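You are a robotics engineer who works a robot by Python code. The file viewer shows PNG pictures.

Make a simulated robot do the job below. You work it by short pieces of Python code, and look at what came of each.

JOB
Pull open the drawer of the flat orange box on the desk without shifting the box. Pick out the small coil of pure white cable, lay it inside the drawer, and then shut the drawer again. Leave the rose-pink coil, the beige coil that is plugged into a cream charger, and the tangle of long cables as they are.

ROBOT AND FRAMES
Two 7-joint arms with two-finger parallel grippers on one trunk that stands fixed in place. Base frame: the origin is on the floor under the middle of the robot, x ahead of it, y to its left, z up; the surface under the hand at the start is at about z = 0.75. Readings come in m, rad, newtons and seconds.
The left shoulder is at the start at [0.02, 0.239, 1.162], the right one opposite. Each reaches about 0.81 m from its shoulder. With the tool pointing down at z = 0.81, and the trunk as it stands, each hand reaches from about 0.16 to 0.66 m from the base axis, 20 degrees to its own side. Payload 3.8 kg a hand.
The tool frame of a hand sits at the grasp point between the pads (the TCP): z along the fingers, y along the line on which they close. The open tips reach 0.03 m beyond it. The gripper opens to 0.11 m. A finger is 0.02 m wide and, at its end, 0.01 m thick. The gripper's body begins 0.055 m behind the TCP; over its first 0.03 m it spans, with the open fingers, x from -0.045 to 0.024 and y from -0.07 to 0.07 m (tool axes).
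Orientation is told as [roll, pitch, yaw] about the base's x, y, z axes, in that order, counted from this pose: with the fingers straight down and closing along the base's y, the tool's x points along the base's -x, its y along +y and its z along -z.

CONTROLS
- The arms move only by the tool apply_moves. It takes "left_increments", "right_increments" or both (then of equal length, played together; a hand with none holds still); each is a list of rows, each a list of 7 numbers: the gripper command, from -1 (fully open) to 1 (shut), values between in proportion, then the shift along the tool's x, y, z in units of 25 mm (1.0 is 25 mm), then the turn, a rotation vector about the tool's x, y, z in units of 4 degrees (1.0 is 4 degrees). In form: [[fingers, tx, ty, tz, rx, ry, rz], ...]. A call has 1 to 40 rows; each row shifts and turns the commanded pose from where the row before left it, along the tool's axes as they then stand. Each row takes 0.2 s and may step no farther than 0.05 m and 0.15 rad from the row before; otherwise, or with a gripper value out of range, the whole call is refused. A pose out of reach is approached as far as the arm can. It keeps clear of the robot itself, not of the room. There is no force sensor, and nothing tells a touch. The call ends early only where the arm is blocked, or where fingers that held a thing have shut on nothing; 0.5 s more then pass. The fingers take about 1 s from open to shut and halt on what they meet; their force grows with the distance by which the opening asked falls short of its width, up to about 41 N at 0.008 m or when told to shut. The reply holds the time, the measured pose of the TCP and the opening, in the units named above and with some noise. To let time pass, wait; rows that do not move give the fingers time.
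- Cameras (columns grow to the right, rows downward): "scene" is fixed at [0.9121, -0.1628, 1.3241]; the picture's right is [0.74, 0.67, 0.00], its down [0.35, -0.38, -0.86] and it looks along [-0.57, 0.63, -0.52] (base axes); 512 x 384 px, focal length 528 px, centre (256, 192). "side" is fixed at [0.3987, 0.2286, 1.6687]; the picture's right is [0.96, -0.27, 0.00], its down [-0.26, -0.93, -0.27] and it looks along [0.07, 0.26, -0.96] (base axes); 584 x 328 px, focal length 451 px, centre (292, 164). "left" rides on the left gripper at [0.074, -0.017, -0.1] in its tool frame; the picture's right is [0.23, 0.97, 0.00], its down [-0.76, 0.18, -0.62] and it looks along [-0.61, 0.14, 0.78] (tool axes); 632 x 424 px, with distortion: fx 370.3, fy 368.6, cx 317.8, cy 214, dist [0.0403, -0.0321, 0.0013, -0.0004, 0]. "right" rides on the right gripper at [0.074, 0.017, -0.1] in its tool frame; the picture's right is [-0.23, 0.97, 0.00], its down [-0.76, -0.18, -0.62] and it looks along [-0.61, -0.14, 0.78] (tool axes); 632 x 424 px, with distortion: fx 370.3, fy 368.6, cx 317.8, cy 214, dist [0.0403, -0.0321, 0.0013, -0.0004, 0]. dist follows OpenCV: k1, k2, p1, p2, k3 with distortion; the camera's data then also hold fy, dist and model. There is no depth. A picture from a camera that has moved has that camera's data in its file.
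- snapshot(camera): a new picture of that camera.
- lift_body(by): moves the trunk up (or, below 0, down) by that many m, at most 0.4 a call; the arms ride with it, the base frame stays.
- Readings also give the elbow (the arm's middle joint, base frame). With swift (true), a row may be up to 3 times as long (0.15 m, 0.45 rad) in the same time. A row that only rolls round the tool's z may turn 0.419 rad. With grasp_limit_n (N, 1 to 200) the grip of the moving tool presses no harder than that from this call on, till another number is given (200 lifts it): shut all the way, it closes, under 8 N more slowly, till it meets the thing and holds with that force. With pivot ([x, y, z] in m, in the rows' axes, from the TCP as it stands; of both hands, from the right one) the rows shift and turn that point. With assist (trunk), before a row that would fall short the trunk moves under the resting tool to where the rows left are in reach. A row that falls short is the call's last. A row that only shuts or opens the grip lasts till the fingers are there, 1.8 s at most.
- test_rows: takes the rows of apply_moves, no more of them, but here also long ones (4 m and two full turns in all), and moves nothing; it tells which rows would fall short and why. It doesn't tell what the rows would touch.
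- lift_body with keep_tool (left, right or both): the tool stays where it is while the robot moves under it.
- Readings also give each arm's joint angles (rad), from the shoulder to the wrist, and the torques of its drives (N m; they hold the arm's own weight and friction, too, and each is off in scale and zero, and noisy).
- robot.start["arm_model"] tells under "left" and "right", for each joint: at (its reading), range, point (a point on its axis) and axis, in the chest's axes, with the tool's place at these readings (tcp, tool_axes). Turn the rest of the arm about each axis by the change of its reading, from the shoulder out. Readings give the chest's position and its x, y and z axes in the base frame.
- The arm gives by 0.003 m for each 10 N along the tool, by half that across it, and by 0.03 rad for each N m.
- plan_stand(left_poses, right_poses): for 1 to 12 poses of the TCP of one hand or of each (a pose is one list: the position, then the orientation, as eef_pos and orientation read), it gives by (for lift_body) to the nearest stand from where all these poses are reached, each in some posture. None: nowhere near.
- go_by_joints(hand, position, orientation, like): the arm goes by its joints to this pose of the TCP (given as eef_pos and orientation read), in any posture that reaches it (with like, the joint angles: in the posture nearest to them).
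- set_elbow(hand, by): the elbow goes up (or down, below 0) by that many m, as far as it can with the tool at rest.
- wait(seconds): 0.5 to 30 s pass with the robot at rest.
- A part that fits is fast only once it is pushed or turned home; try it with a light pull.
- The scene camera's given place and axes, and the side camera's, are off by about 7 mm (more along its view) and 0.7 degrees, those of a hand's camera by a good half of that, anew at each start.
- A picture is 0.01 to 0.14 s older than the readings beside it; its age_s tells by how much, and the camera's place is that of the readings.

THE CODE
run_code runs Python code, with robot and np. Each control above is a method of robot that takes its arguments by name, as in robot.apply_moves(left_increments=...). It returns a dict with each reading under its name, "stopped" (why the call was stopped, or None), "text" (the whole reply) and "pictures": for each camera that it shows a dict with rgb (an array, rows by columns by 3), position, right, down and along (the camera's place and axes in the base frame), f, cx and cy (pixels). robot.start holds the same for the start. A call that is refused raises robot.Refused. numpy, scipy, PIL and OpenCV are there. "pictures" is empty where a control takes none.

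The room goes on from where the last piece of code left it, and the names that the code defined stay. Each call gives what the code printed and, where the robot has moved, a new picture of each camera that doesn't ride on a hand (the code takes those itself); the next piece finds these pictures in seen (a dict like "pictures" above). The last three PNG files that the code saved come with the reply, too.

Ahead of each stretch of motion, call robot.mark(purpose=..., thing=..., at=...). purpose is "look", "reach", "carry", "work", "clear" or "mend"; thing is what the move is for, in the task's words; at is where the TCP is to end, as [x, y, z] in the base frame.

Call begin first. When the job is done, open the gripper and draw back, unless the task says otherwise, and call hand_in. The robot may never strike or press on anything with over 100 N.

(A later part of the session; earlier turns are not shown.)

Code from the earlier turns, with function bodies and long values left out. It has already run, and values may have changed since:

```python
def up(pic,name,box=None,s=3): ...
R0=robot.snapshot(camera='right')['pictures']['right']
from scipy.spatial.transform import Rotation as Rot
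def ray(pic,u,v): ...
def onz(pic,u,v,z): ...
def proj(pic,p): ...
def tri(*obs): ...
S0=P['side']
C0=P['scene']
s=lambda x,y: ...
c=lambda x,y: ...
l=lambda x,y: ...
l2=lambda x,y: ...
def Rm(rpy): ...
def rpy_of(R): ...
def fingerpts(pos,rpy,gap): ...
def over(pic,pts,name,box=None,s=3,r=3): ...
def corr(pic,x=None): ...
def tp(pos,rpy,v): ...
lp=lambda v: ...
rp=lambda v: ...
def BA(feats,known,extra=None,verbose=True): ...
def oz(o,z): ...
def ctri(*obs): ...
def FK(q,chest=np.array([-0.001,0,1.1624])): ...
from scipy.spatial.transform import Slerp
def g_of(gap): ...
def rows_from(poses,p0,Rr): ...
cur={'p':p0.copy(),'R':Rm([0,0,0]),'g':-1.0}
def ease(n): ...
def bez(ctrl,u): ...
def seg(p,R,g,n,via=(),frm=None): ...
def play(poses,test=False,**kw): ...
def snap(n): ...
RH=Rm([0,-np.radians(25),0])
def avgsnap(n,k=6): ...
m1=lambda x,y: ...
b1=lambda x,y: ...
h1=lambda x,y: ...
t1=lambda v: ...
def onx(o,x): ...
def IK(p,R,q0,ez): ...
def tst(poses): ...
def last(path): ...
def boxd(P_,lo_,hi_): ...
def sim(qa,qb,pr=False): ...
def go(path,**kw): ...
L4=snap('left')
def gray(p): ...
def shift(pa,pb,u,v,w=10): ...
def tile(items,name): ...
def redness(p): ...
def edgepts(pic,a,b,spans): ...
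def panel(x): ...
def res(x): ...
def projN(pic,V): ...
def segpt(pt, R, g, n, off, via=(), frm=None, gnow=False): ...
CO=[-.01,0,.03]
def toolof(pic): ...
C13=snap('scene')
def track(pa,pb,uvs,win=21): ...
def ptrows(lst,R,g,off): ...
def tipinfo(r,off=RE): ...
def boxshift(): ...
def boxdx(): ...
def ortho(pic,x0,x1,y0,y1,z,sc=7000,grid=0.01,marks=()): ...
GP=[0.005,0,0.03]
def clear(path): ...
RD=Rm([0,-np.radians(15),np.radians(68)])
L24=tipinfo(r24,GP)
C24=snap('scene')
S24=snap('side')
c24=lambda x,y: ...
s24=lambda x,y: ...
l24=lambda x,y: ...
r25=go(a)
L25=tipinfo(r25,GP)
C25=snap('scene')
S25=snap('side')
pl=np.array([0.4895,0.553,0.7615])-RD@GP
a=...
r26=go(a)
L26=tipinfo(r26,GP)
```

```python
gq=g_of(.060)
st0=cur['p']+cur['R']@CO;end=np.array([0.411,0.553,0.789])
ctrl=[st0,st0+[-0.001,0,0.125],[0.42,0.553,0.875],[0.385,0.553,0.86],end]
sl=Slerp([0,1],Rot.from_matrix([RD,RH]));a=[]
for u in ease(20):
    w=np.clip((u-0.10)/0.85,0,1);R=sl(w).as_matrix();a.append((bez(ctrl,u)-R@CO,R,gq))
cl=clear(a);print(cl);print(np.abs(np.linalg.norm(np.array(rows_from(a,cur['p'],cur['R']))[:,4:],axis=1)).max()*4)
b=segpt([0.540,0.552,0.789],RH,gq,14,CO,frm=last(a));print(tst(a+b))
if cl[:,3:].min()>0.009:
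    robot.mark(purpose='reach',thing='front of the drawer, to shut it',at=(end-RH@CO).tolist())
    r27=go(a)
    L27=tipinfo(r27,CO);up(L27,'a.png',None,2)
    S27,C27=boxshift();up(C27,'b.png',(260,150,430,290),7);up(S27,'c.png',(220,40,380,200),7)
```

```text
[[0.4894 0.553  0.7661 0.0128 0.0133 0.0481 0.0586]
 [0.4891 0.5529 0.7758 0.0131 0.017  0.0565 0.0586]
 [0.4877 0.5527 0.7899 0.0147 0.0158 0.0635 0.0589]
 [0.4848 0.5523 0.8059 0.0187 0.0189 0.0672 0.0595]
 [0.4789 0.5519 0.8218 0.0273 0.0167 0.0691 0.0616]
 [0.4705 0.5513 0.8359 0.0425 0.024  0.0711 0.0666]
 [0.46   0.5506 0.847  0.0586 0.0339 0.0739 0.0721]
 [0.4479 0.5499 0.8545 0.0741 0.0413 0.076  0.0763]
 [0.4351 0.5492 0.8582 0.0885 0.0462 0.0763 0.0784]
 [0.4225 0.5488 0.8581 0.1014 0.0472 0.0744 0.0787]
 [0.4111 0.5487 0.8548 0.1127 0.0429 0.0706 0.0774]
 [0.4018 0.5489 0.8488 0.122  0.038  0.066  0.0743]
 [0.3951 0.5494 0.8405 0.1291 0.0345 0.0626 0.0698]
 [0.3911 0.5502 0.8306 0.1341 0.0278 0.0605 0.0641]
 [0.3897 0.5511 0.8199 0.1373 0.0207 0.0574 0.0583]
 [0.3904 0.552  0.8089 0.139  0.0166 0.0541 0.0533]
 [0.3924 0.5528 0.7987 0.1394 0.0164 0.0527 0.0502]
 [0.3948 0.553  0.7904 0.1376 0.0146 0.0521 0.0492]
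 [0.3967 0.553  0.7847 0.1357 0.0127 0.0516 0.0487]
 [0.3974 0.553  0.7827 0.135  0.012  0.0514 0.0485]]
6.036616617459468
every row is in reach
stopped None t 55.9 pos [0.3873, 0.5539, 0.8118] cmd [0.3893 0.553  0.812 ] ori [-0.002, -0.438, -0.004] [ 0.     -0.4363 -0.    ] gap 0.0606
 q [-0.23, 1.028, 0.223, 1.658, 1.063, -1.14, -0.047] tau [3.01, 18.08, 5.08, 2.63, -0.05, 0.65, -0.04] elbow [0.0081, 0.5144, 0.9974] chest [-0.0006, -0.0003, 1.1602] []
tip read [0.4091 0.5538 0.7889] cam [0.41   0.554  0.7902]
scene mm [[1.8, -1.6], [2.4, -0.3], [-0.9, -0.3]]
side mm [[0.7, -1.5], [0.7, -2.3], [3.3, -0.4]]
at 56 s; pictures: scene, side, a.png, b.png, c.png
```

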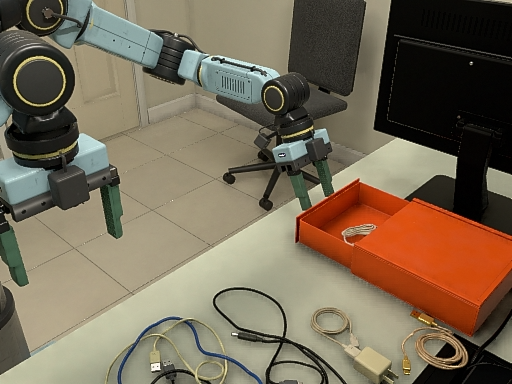

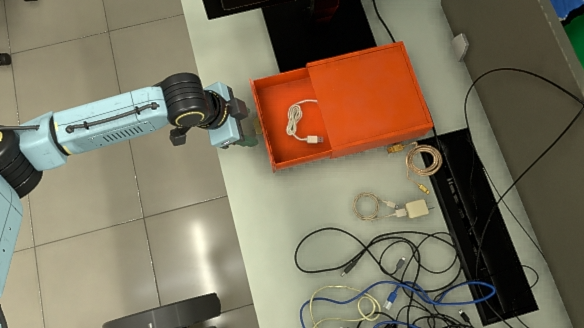

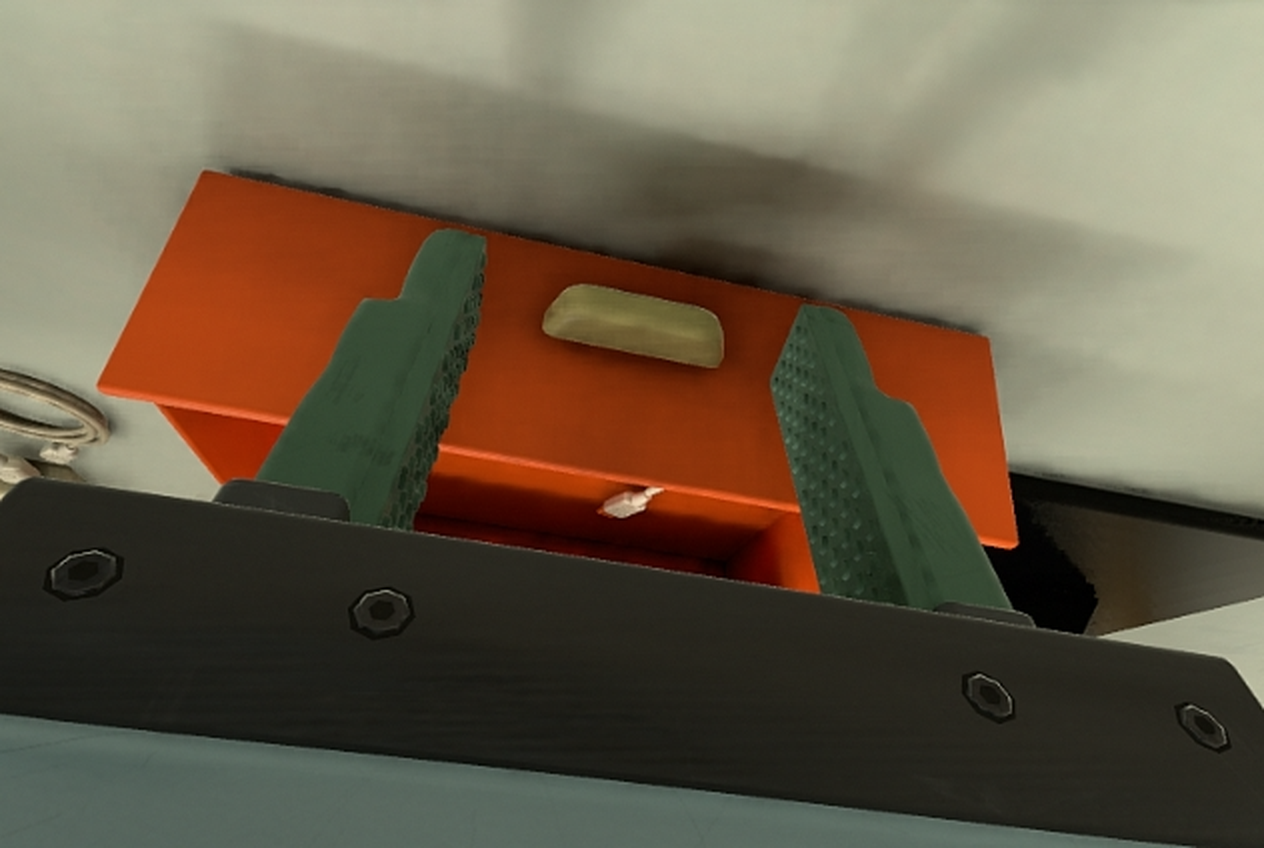

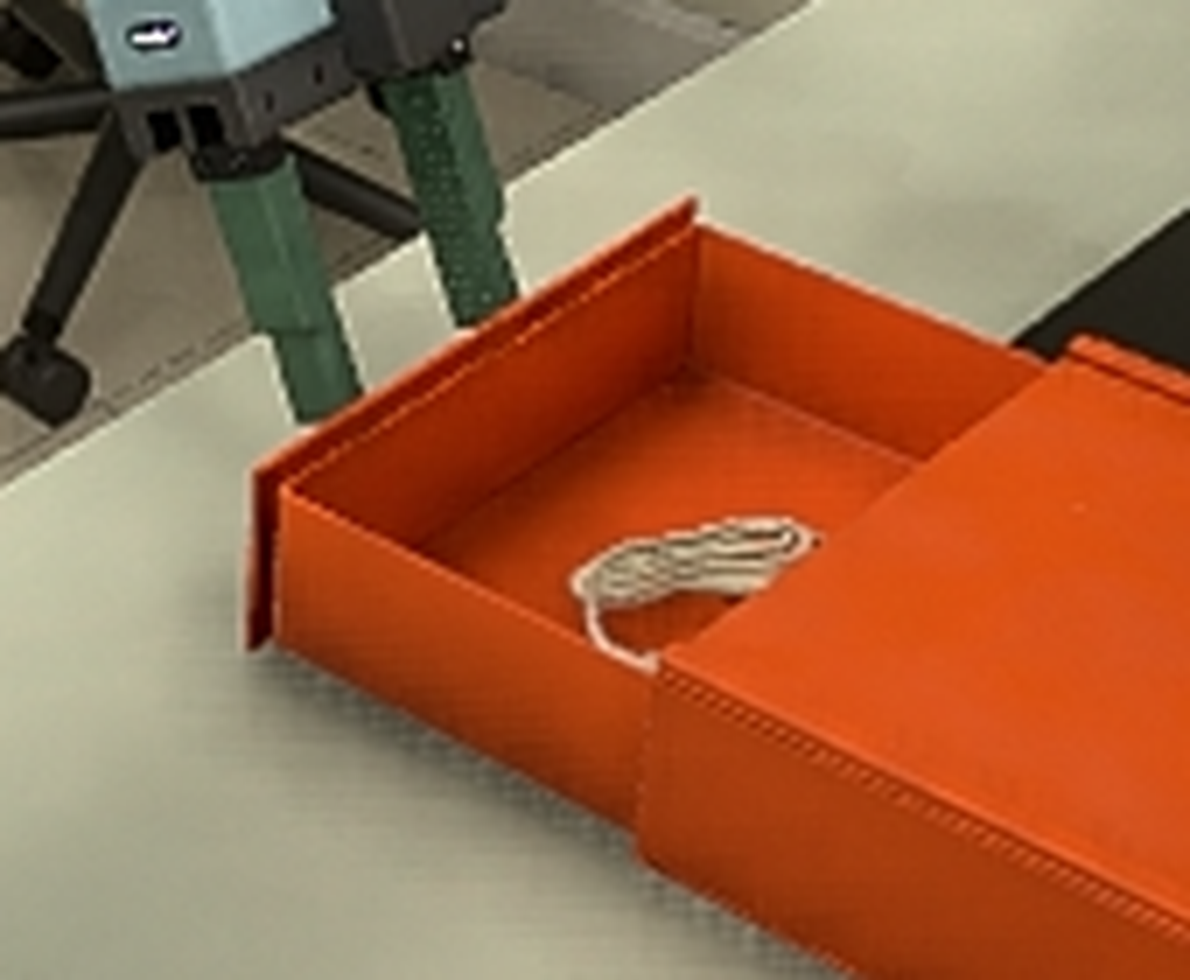

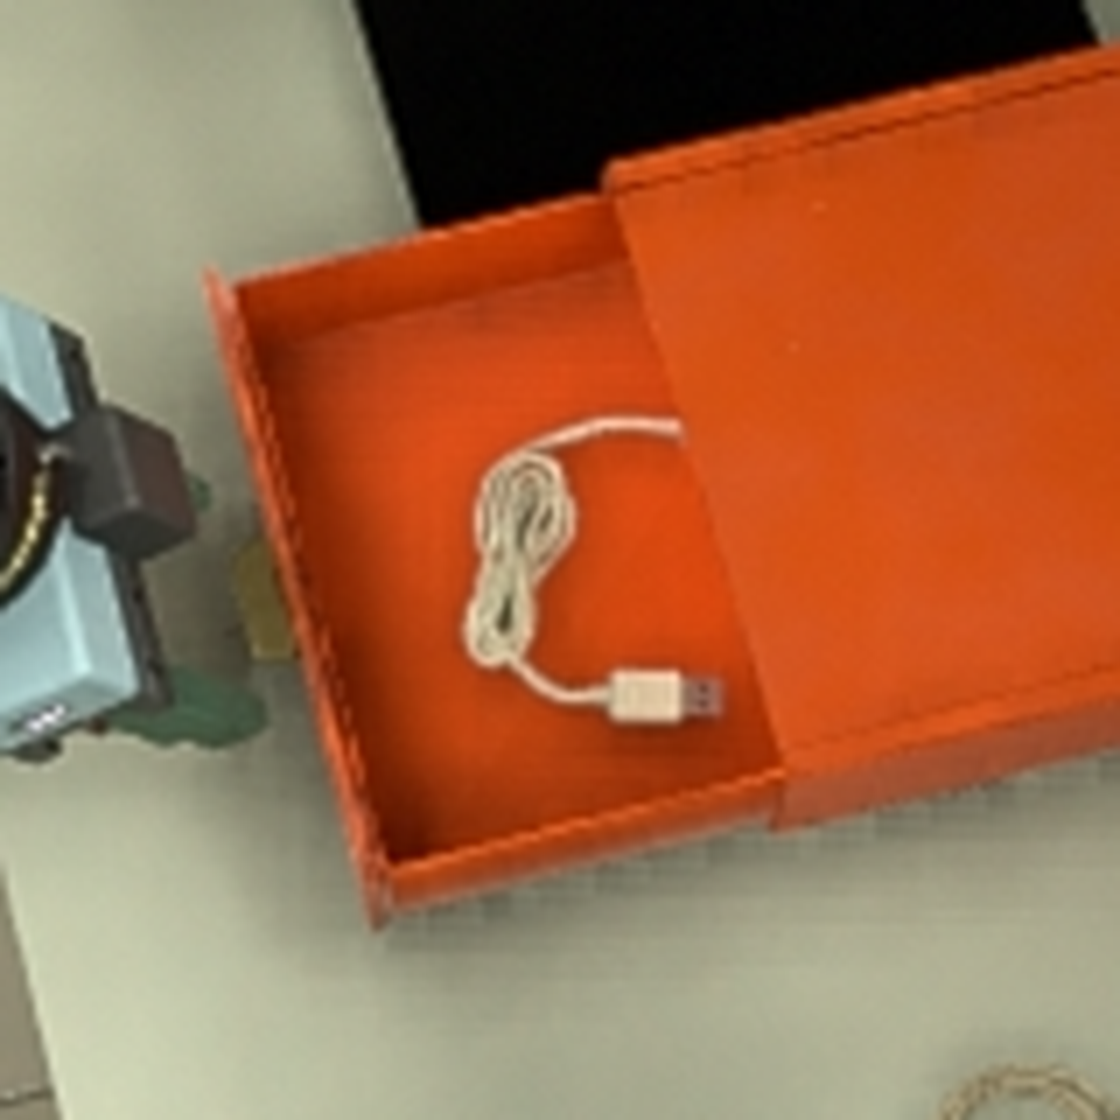

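```python
robot.mark(purpose='work',thing='drawer of the orange box: push it shut',at=(np.array([0.544,0.552,0.789])-RH@CO).tolist())
r=go(segpt([0.432,0.553,0.789],RH,gq,4,CO));dx=boxdx();print(dx)
if dx<0.0035:
    r28=go(segpt([0.539,0.552,0.789],RH,gq,13,CO))
    L28=tipinfo(r28,CO);up(L28,'a.png',None,2.4)
    S28,C28=boxshift();tile([(C28,(340,185,440,285),8),(C13,(340,185,440,285),8)],'b.png')
```

```text
stopped None t 57.2 pos [0.4088, 0.5526, 0.8121] cmd [0.4103 0.553  0.812 ] ori [-0.002, -0.438, -0.004] [ 0.     -0.4363  0.    ] gap 0.0605
 q [-0.101, 1.023, 0.122, 1.599, 1.049, -1.152, -0.049] tau [4.59, 18.02, 4.75, 3.02, -0.07, 0.55, 0.07] elbow [0.034, 0.5146, 0.9938] chest [-0.0007, -0.0003, 1.1602] []
0.002095929326649093
stopped None t 60.0 pos [0.5158, 0.552, 0.8119] cmd [0.5173 0.552  0.812 ] ori [-0.002, -0.436, -0.003] [ 0.     -0.4363  0.    ] gap 0.0606
 q [0.485, 0.852, -0.197, 1.162, 0.927, -1.211, -0.199] tau [7.36, 15.21, 3.47, 3.15, -0.03, 0.77, 0.03] elbow [0.1446, 0.4771, 0.9851] chest [-0.0006, -0.0003, 1.1602] []
tip read [0.5375 0.5519 0.7889] cam [0.5385 0.5527 0.7891]
scene mm [[1.8, -1.6], [2.5, -0.3], [-0.2, -0.3]]
side mm [[0.7, -1.6], [0.8, -2.4], [3.4, -0.4]]
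at 60 s; pictures: scene, side, a.png, b.png
```

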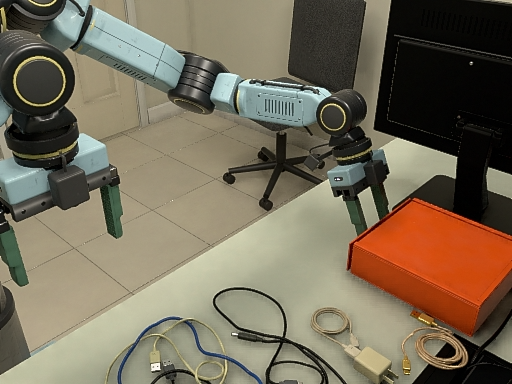

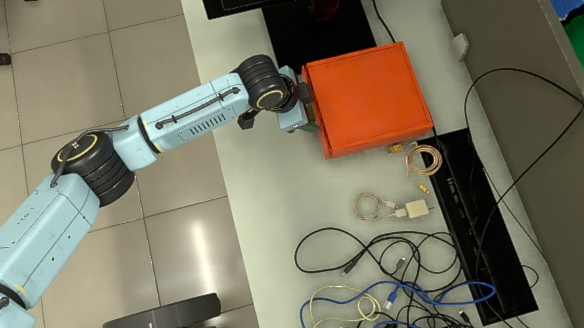

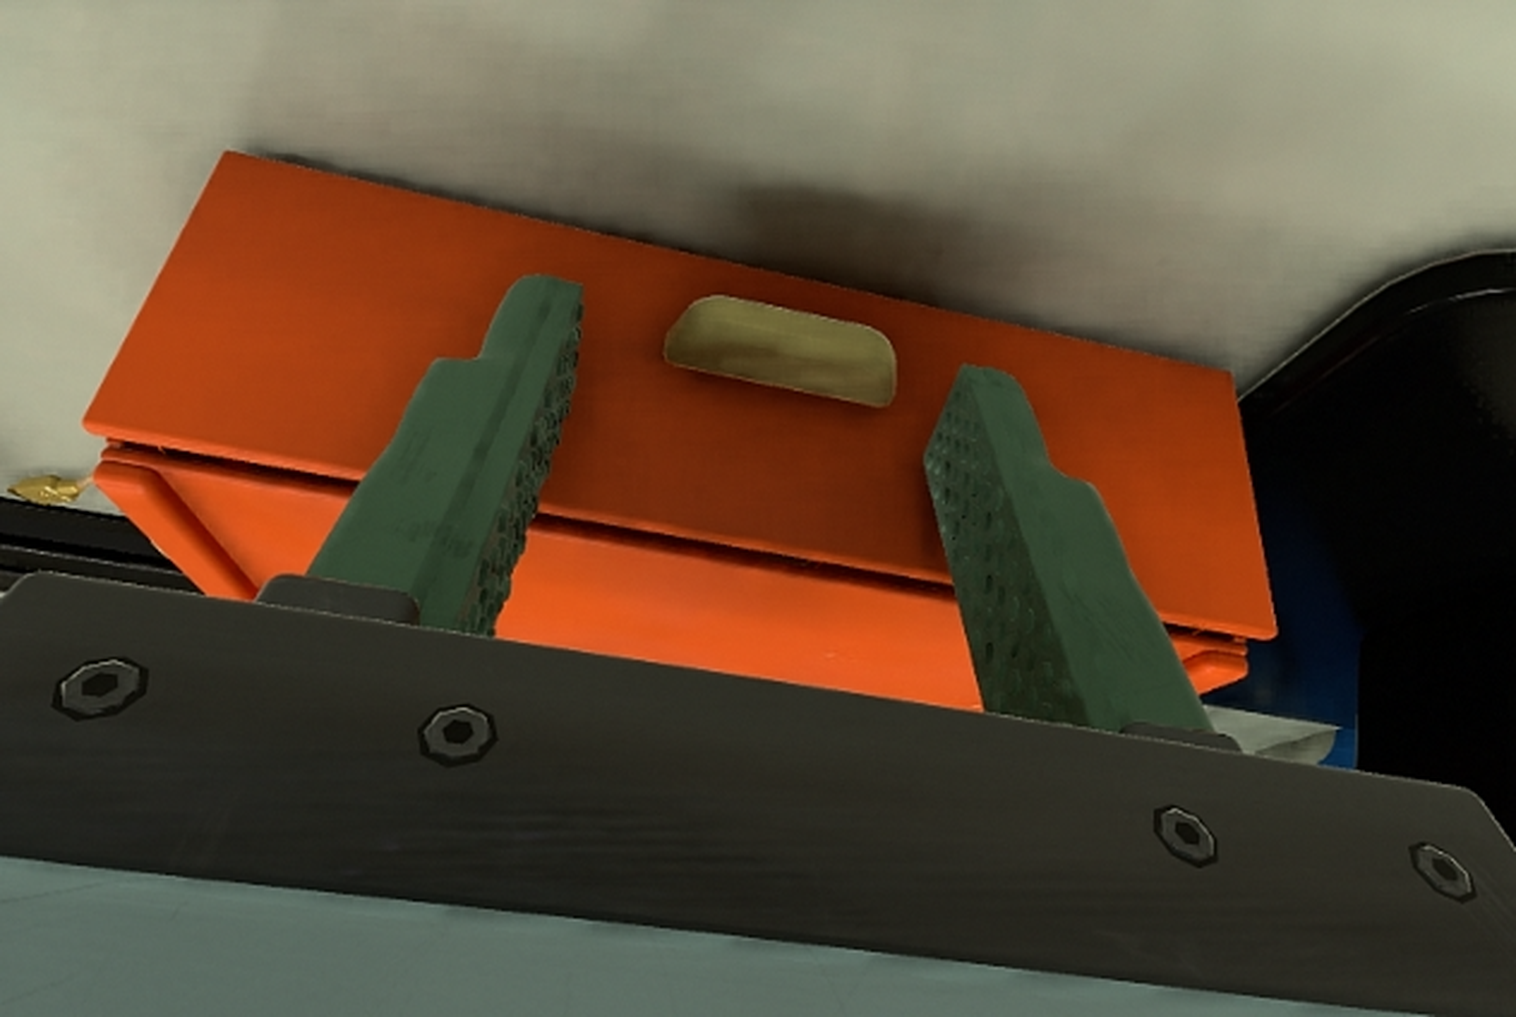

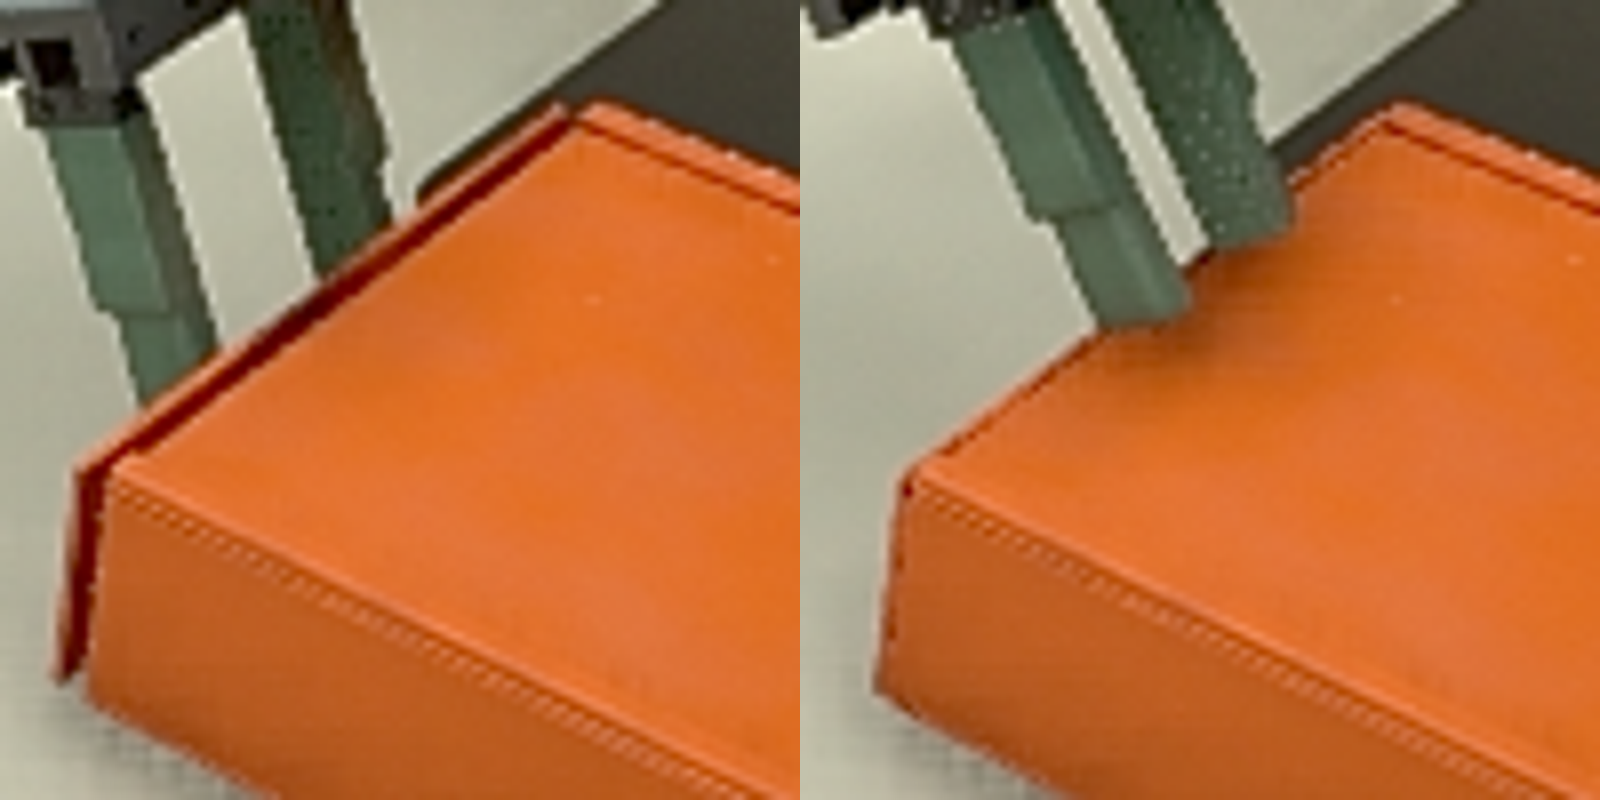

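```python
r29=go(segpt([0.5443,0.552,0.789],RH,gq,4,CO))
L29=tipinfo(r29,CO);up(L29,'a.png',None,2.4)
S29,C29=boxshift();tile([(C29,(340,185,440,285),8),(C0,(340,185,440,285),8)],'b.png')
tile([(L29,(25,160,75,205),14),(L4,(0,203,50,248),14)],'c.png')
```

```text
stopped None t 61.3 pos [0.5224, 0.552, 0.8128] cmd [0.5226 0.552  0.812 ] ori [-0.002, -0.436, -0.003] [ 0.     -0.4363  0.    ] gap 0.0606
 q [0.511, 0.841, -0.208, 1.138, 0.92, -1.213, -0.206] tau [7.77, 14.44, 3.33, 3.86, -0.01, 0.81, 0.07] elbow [0.1544, 0.4757, 0.9838] chest [-0.0007, -0.0003, 1.1602] []
tip read [0.5441 0.5519 0.7898] cam [0.5436 0.5532 0.7886]
scene mm [[1.8, -1.6], [2.0, -0.3], [-0.0, -0.5]]
side mm [[0.5, -1.5], [0.8, -2.3], [3.2, -0.4]]
at 61 s; pictures: scene, side, a.png, b.png, c.png
```

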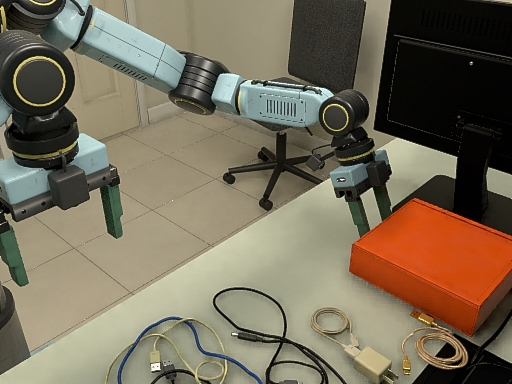

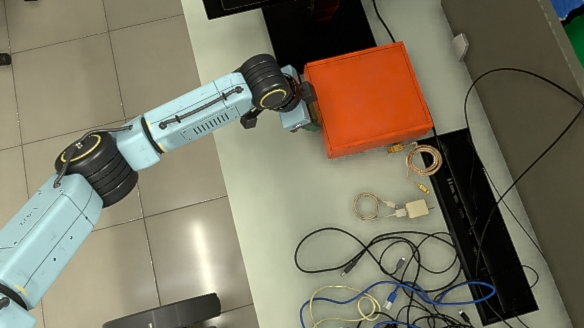

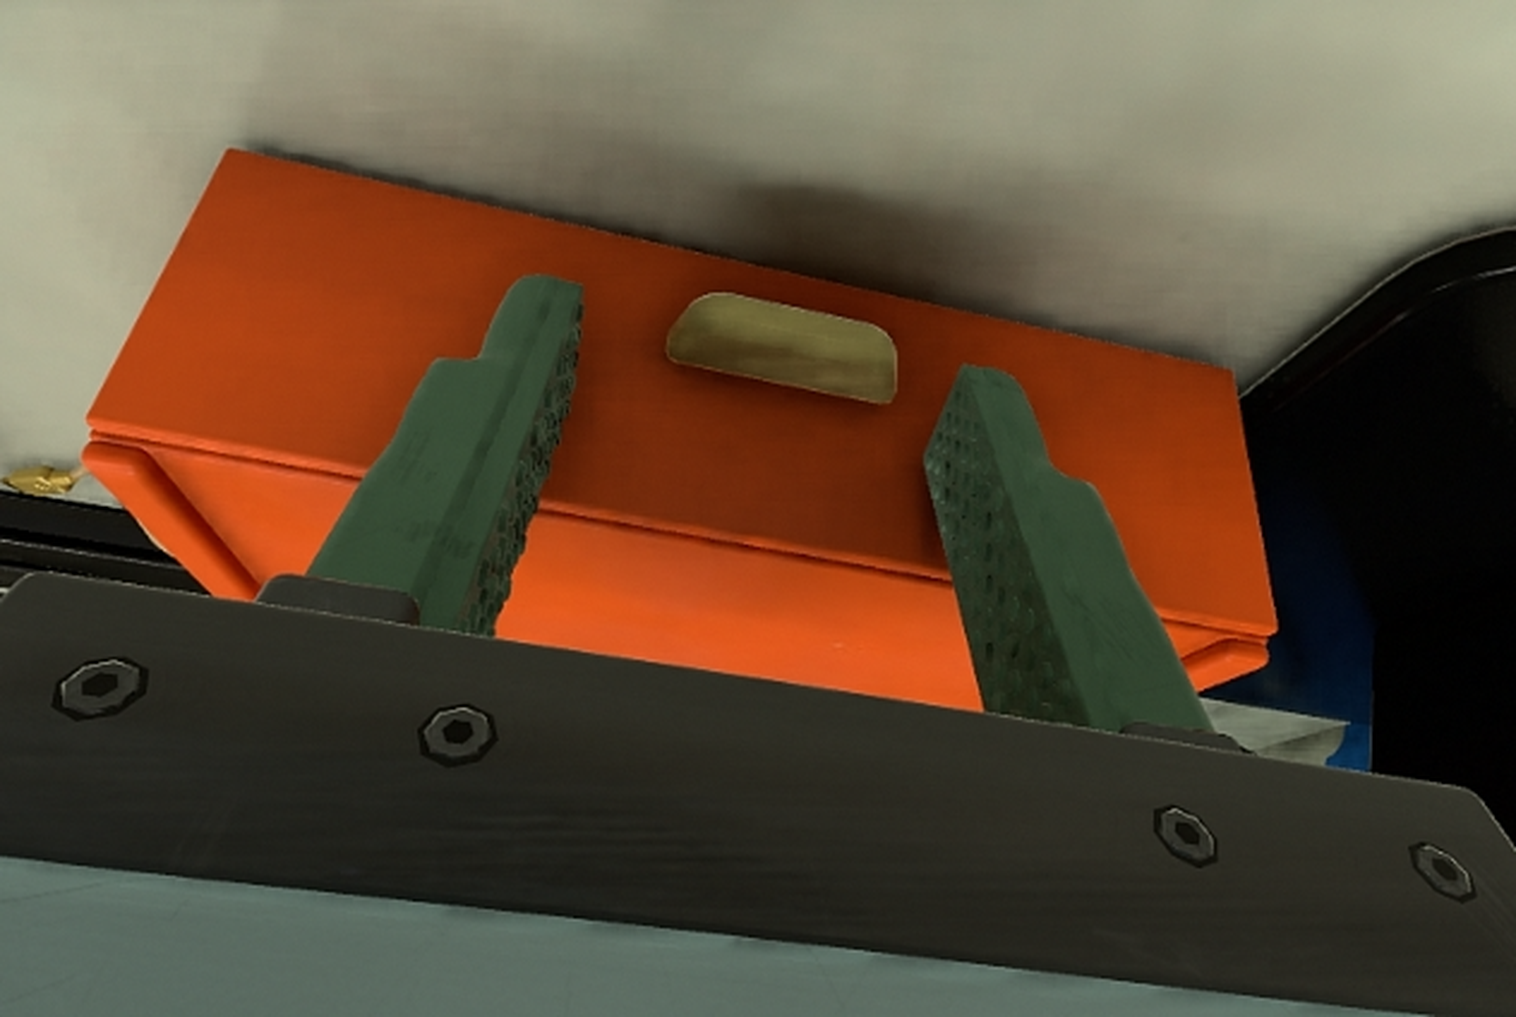

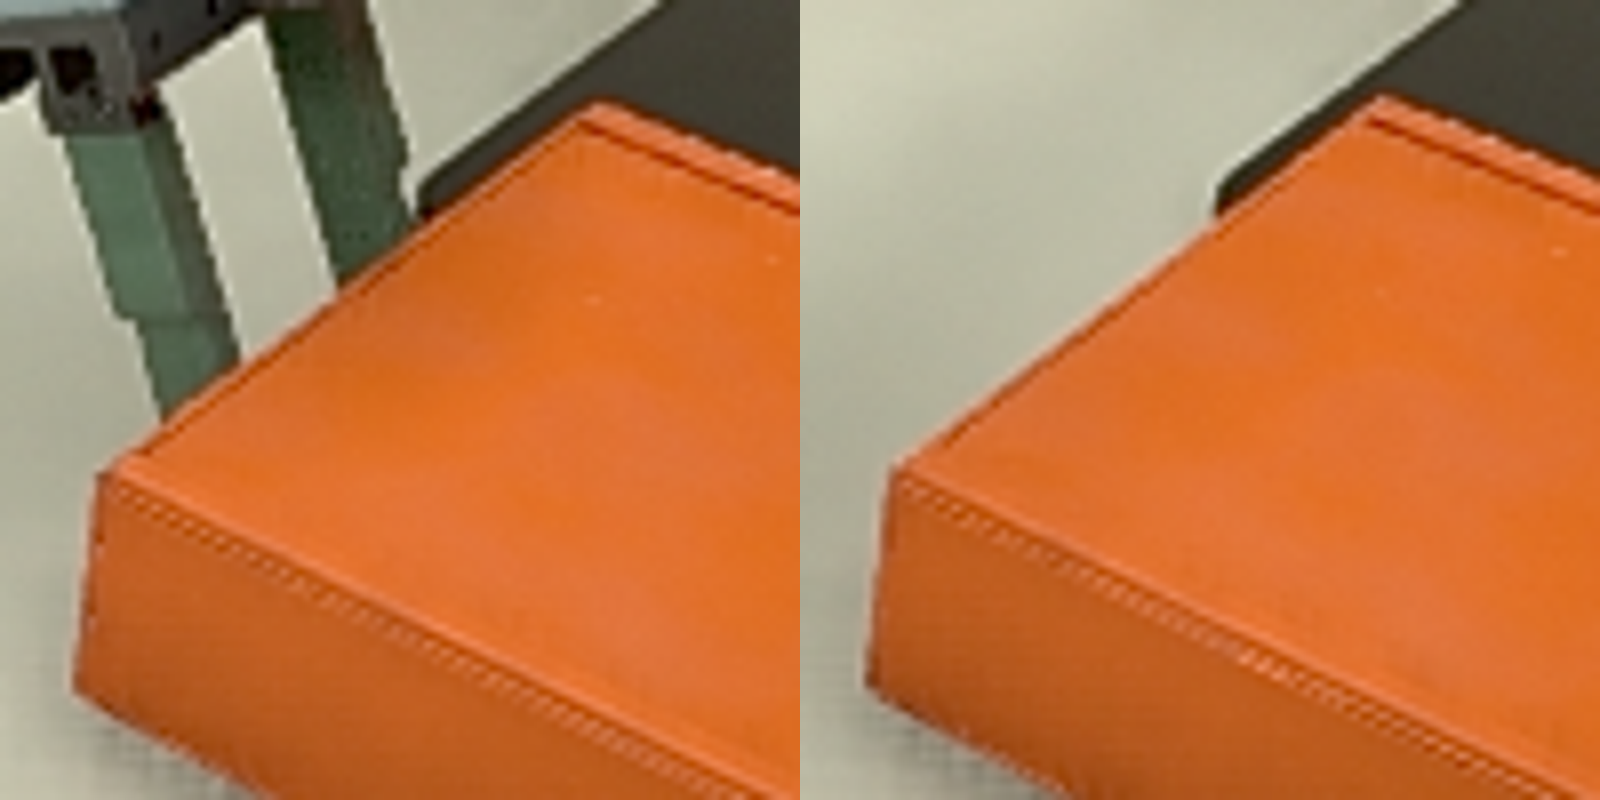

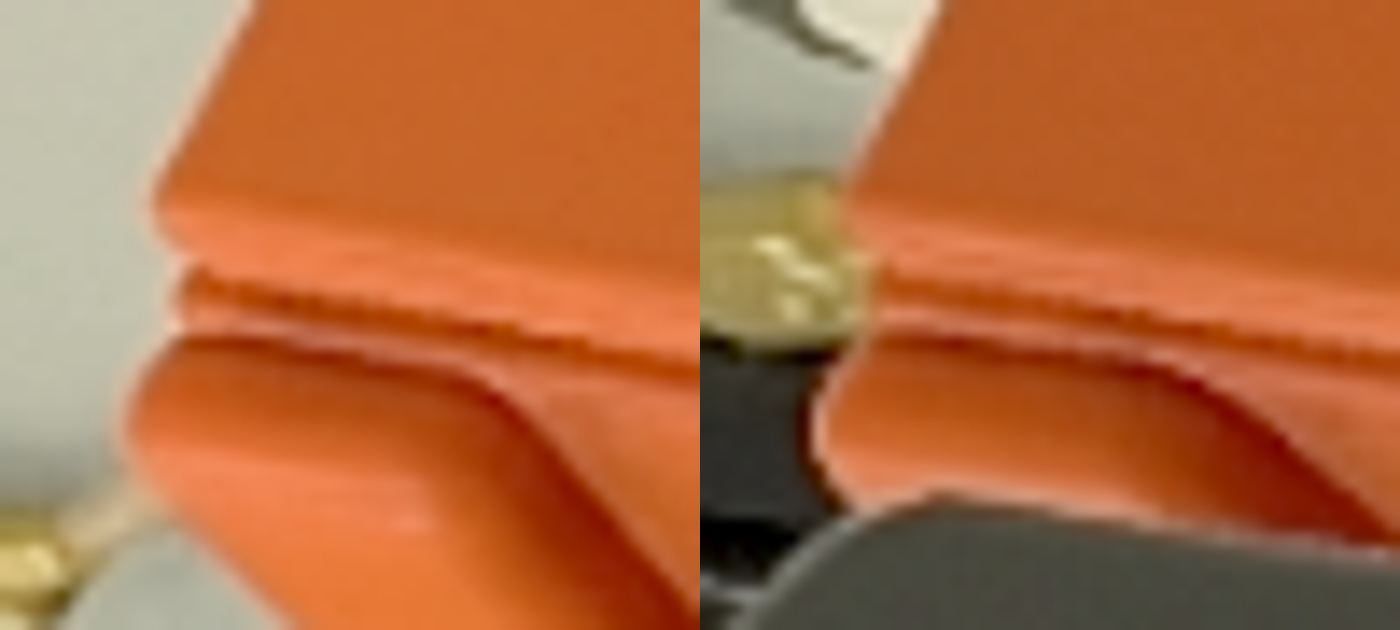

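```python
E=np.array([0.42,0.535,0.92])
robot.mark(purpose='clear',thing='orange box',at=E.tolist())
a=seg(E,RH,-1.0,9,via=[[0.47,0.55,0.835]])
a=[(p,R,gq if i<2 else g) for i,(p,R,g) in enumerate(a)]
r30=go(a,grasp_limit_n=200)
S30,C30=boxshift();L30=snap('left');R30=snap('right')
tile([(S0,(280,25,545,328),3),(S30,(280,25,545,328),3)],'a.png')
tile([(R0,(230,0,632,320),2),(R30,(230,0,632,320),2)],'b.png')
up(L30,'c.png',None,2)
for nm,uv in dict(beige=(366,206),charger=(417,208),rose=(424,160),roseplug=(423,188),tangle=(400,290),loop=(310,240)).items(): print(nm,shift(S0,S30,*uv,w=12))
```

```text
stopped None t 63.3 pos [0.4196, 0.5357, 0.9211] cmd [0.42  0.535 0.92 ] ori [0.004, -0.44, 0.0] [ 0.     -0.4363  0.    ] gap 0.1085
 q [-0.019, 1.136, 0.211, 1.761, 1.124, -1.382, 0.086] tau [4.64, 18.71, 4.85, 2.06, 0.0, 0.4, 0.01] elbow [0.0453, 0.5349, 1.0247] chest [-0.0006, -0.0004, 1.1602] []
scene mm [[1.9, -1.6], [2.0, -0.3], [0.0, -0.4]]
side mm [[0.6, -1.5], [0.8, -2.3], [3.2, -0.4]]
beige [-0.13  0.01  0.95]
charger [0.01 0.01 1.  ]
rose [-0.    0.02  1.  ]
roseplug [0.01 0.01 1.  ]
tangle [0. 0. 1.]
loop [-0.01  0.03  1.  ]
at 63 s; pictures: scene, side, a.png, b.png, c.png
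```

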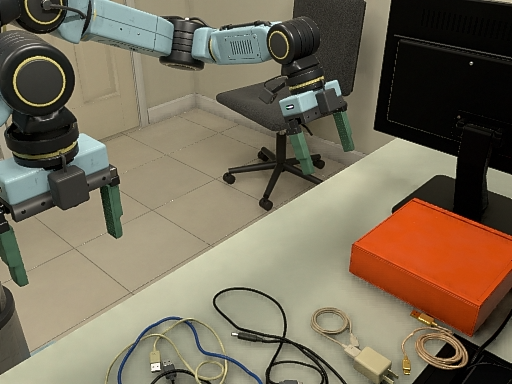

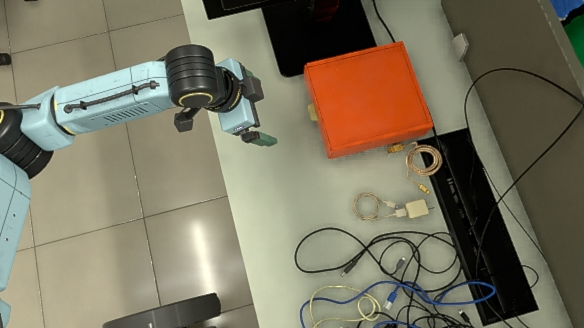

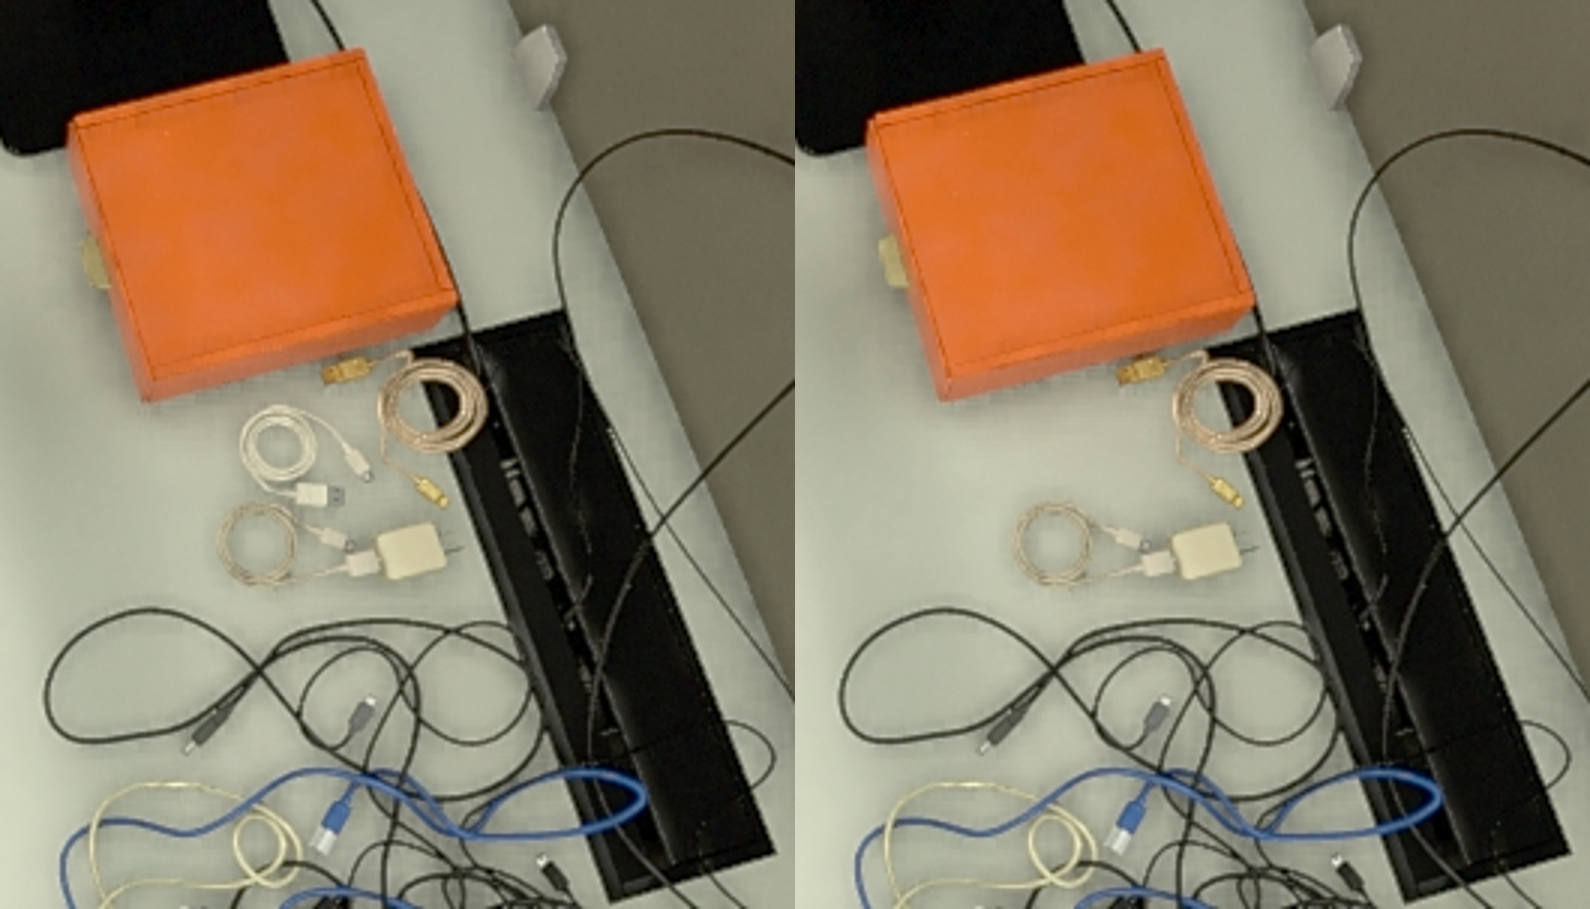

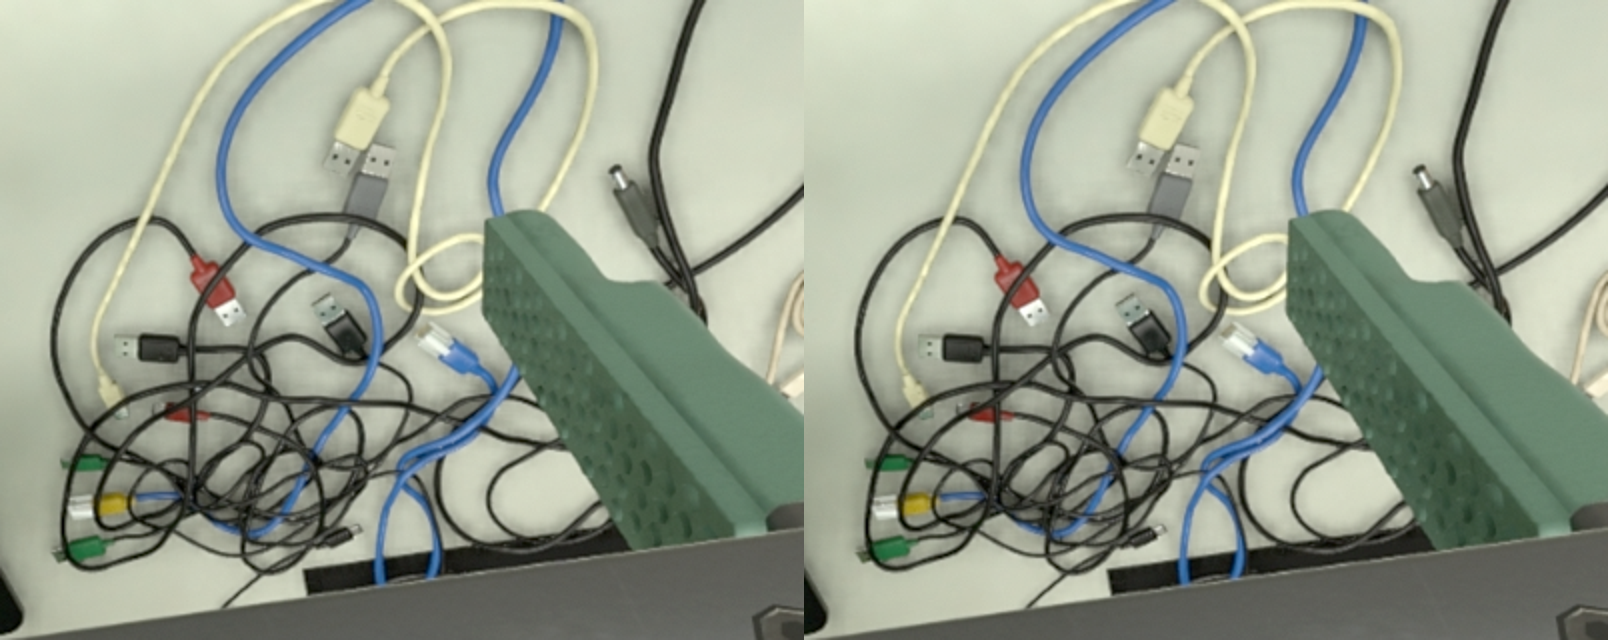

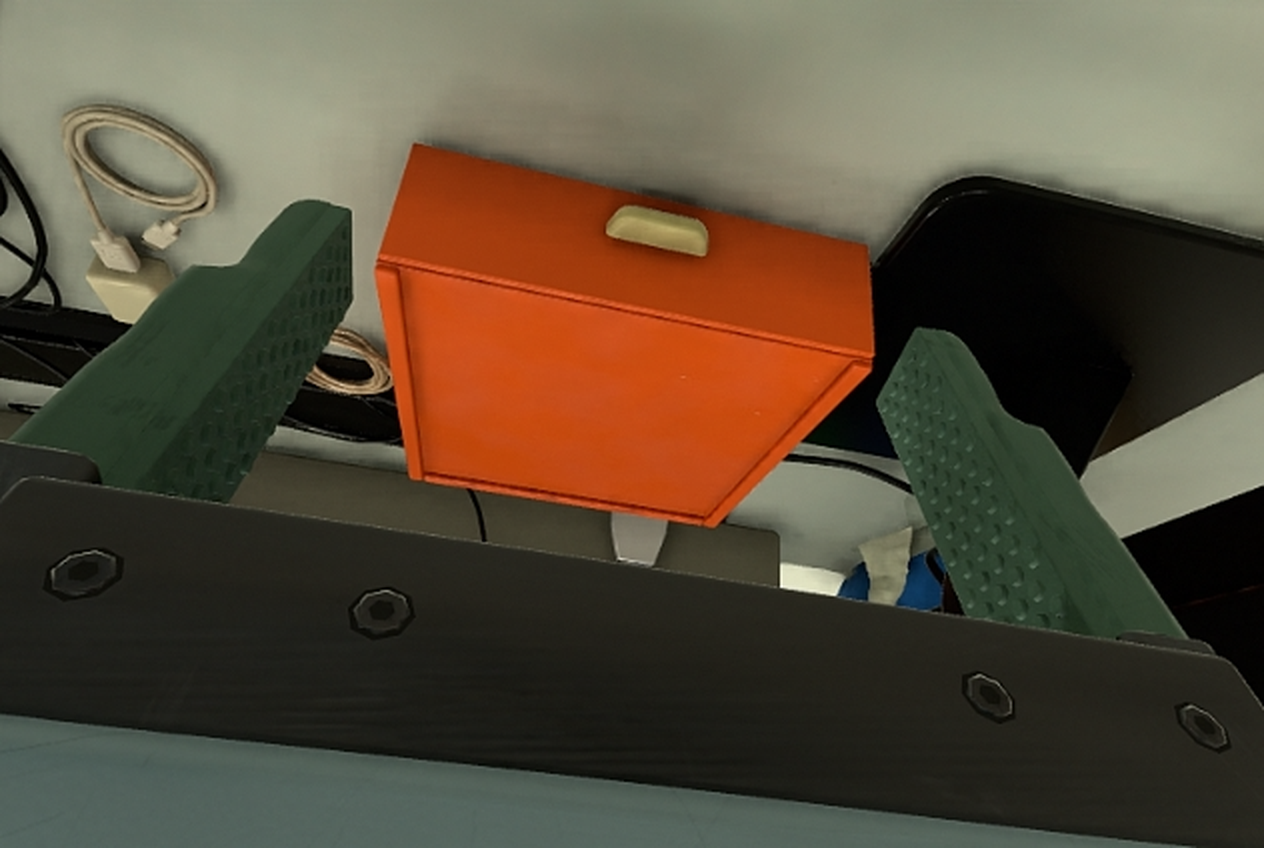

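Request:
hand_in()

```text
Handed in.
```

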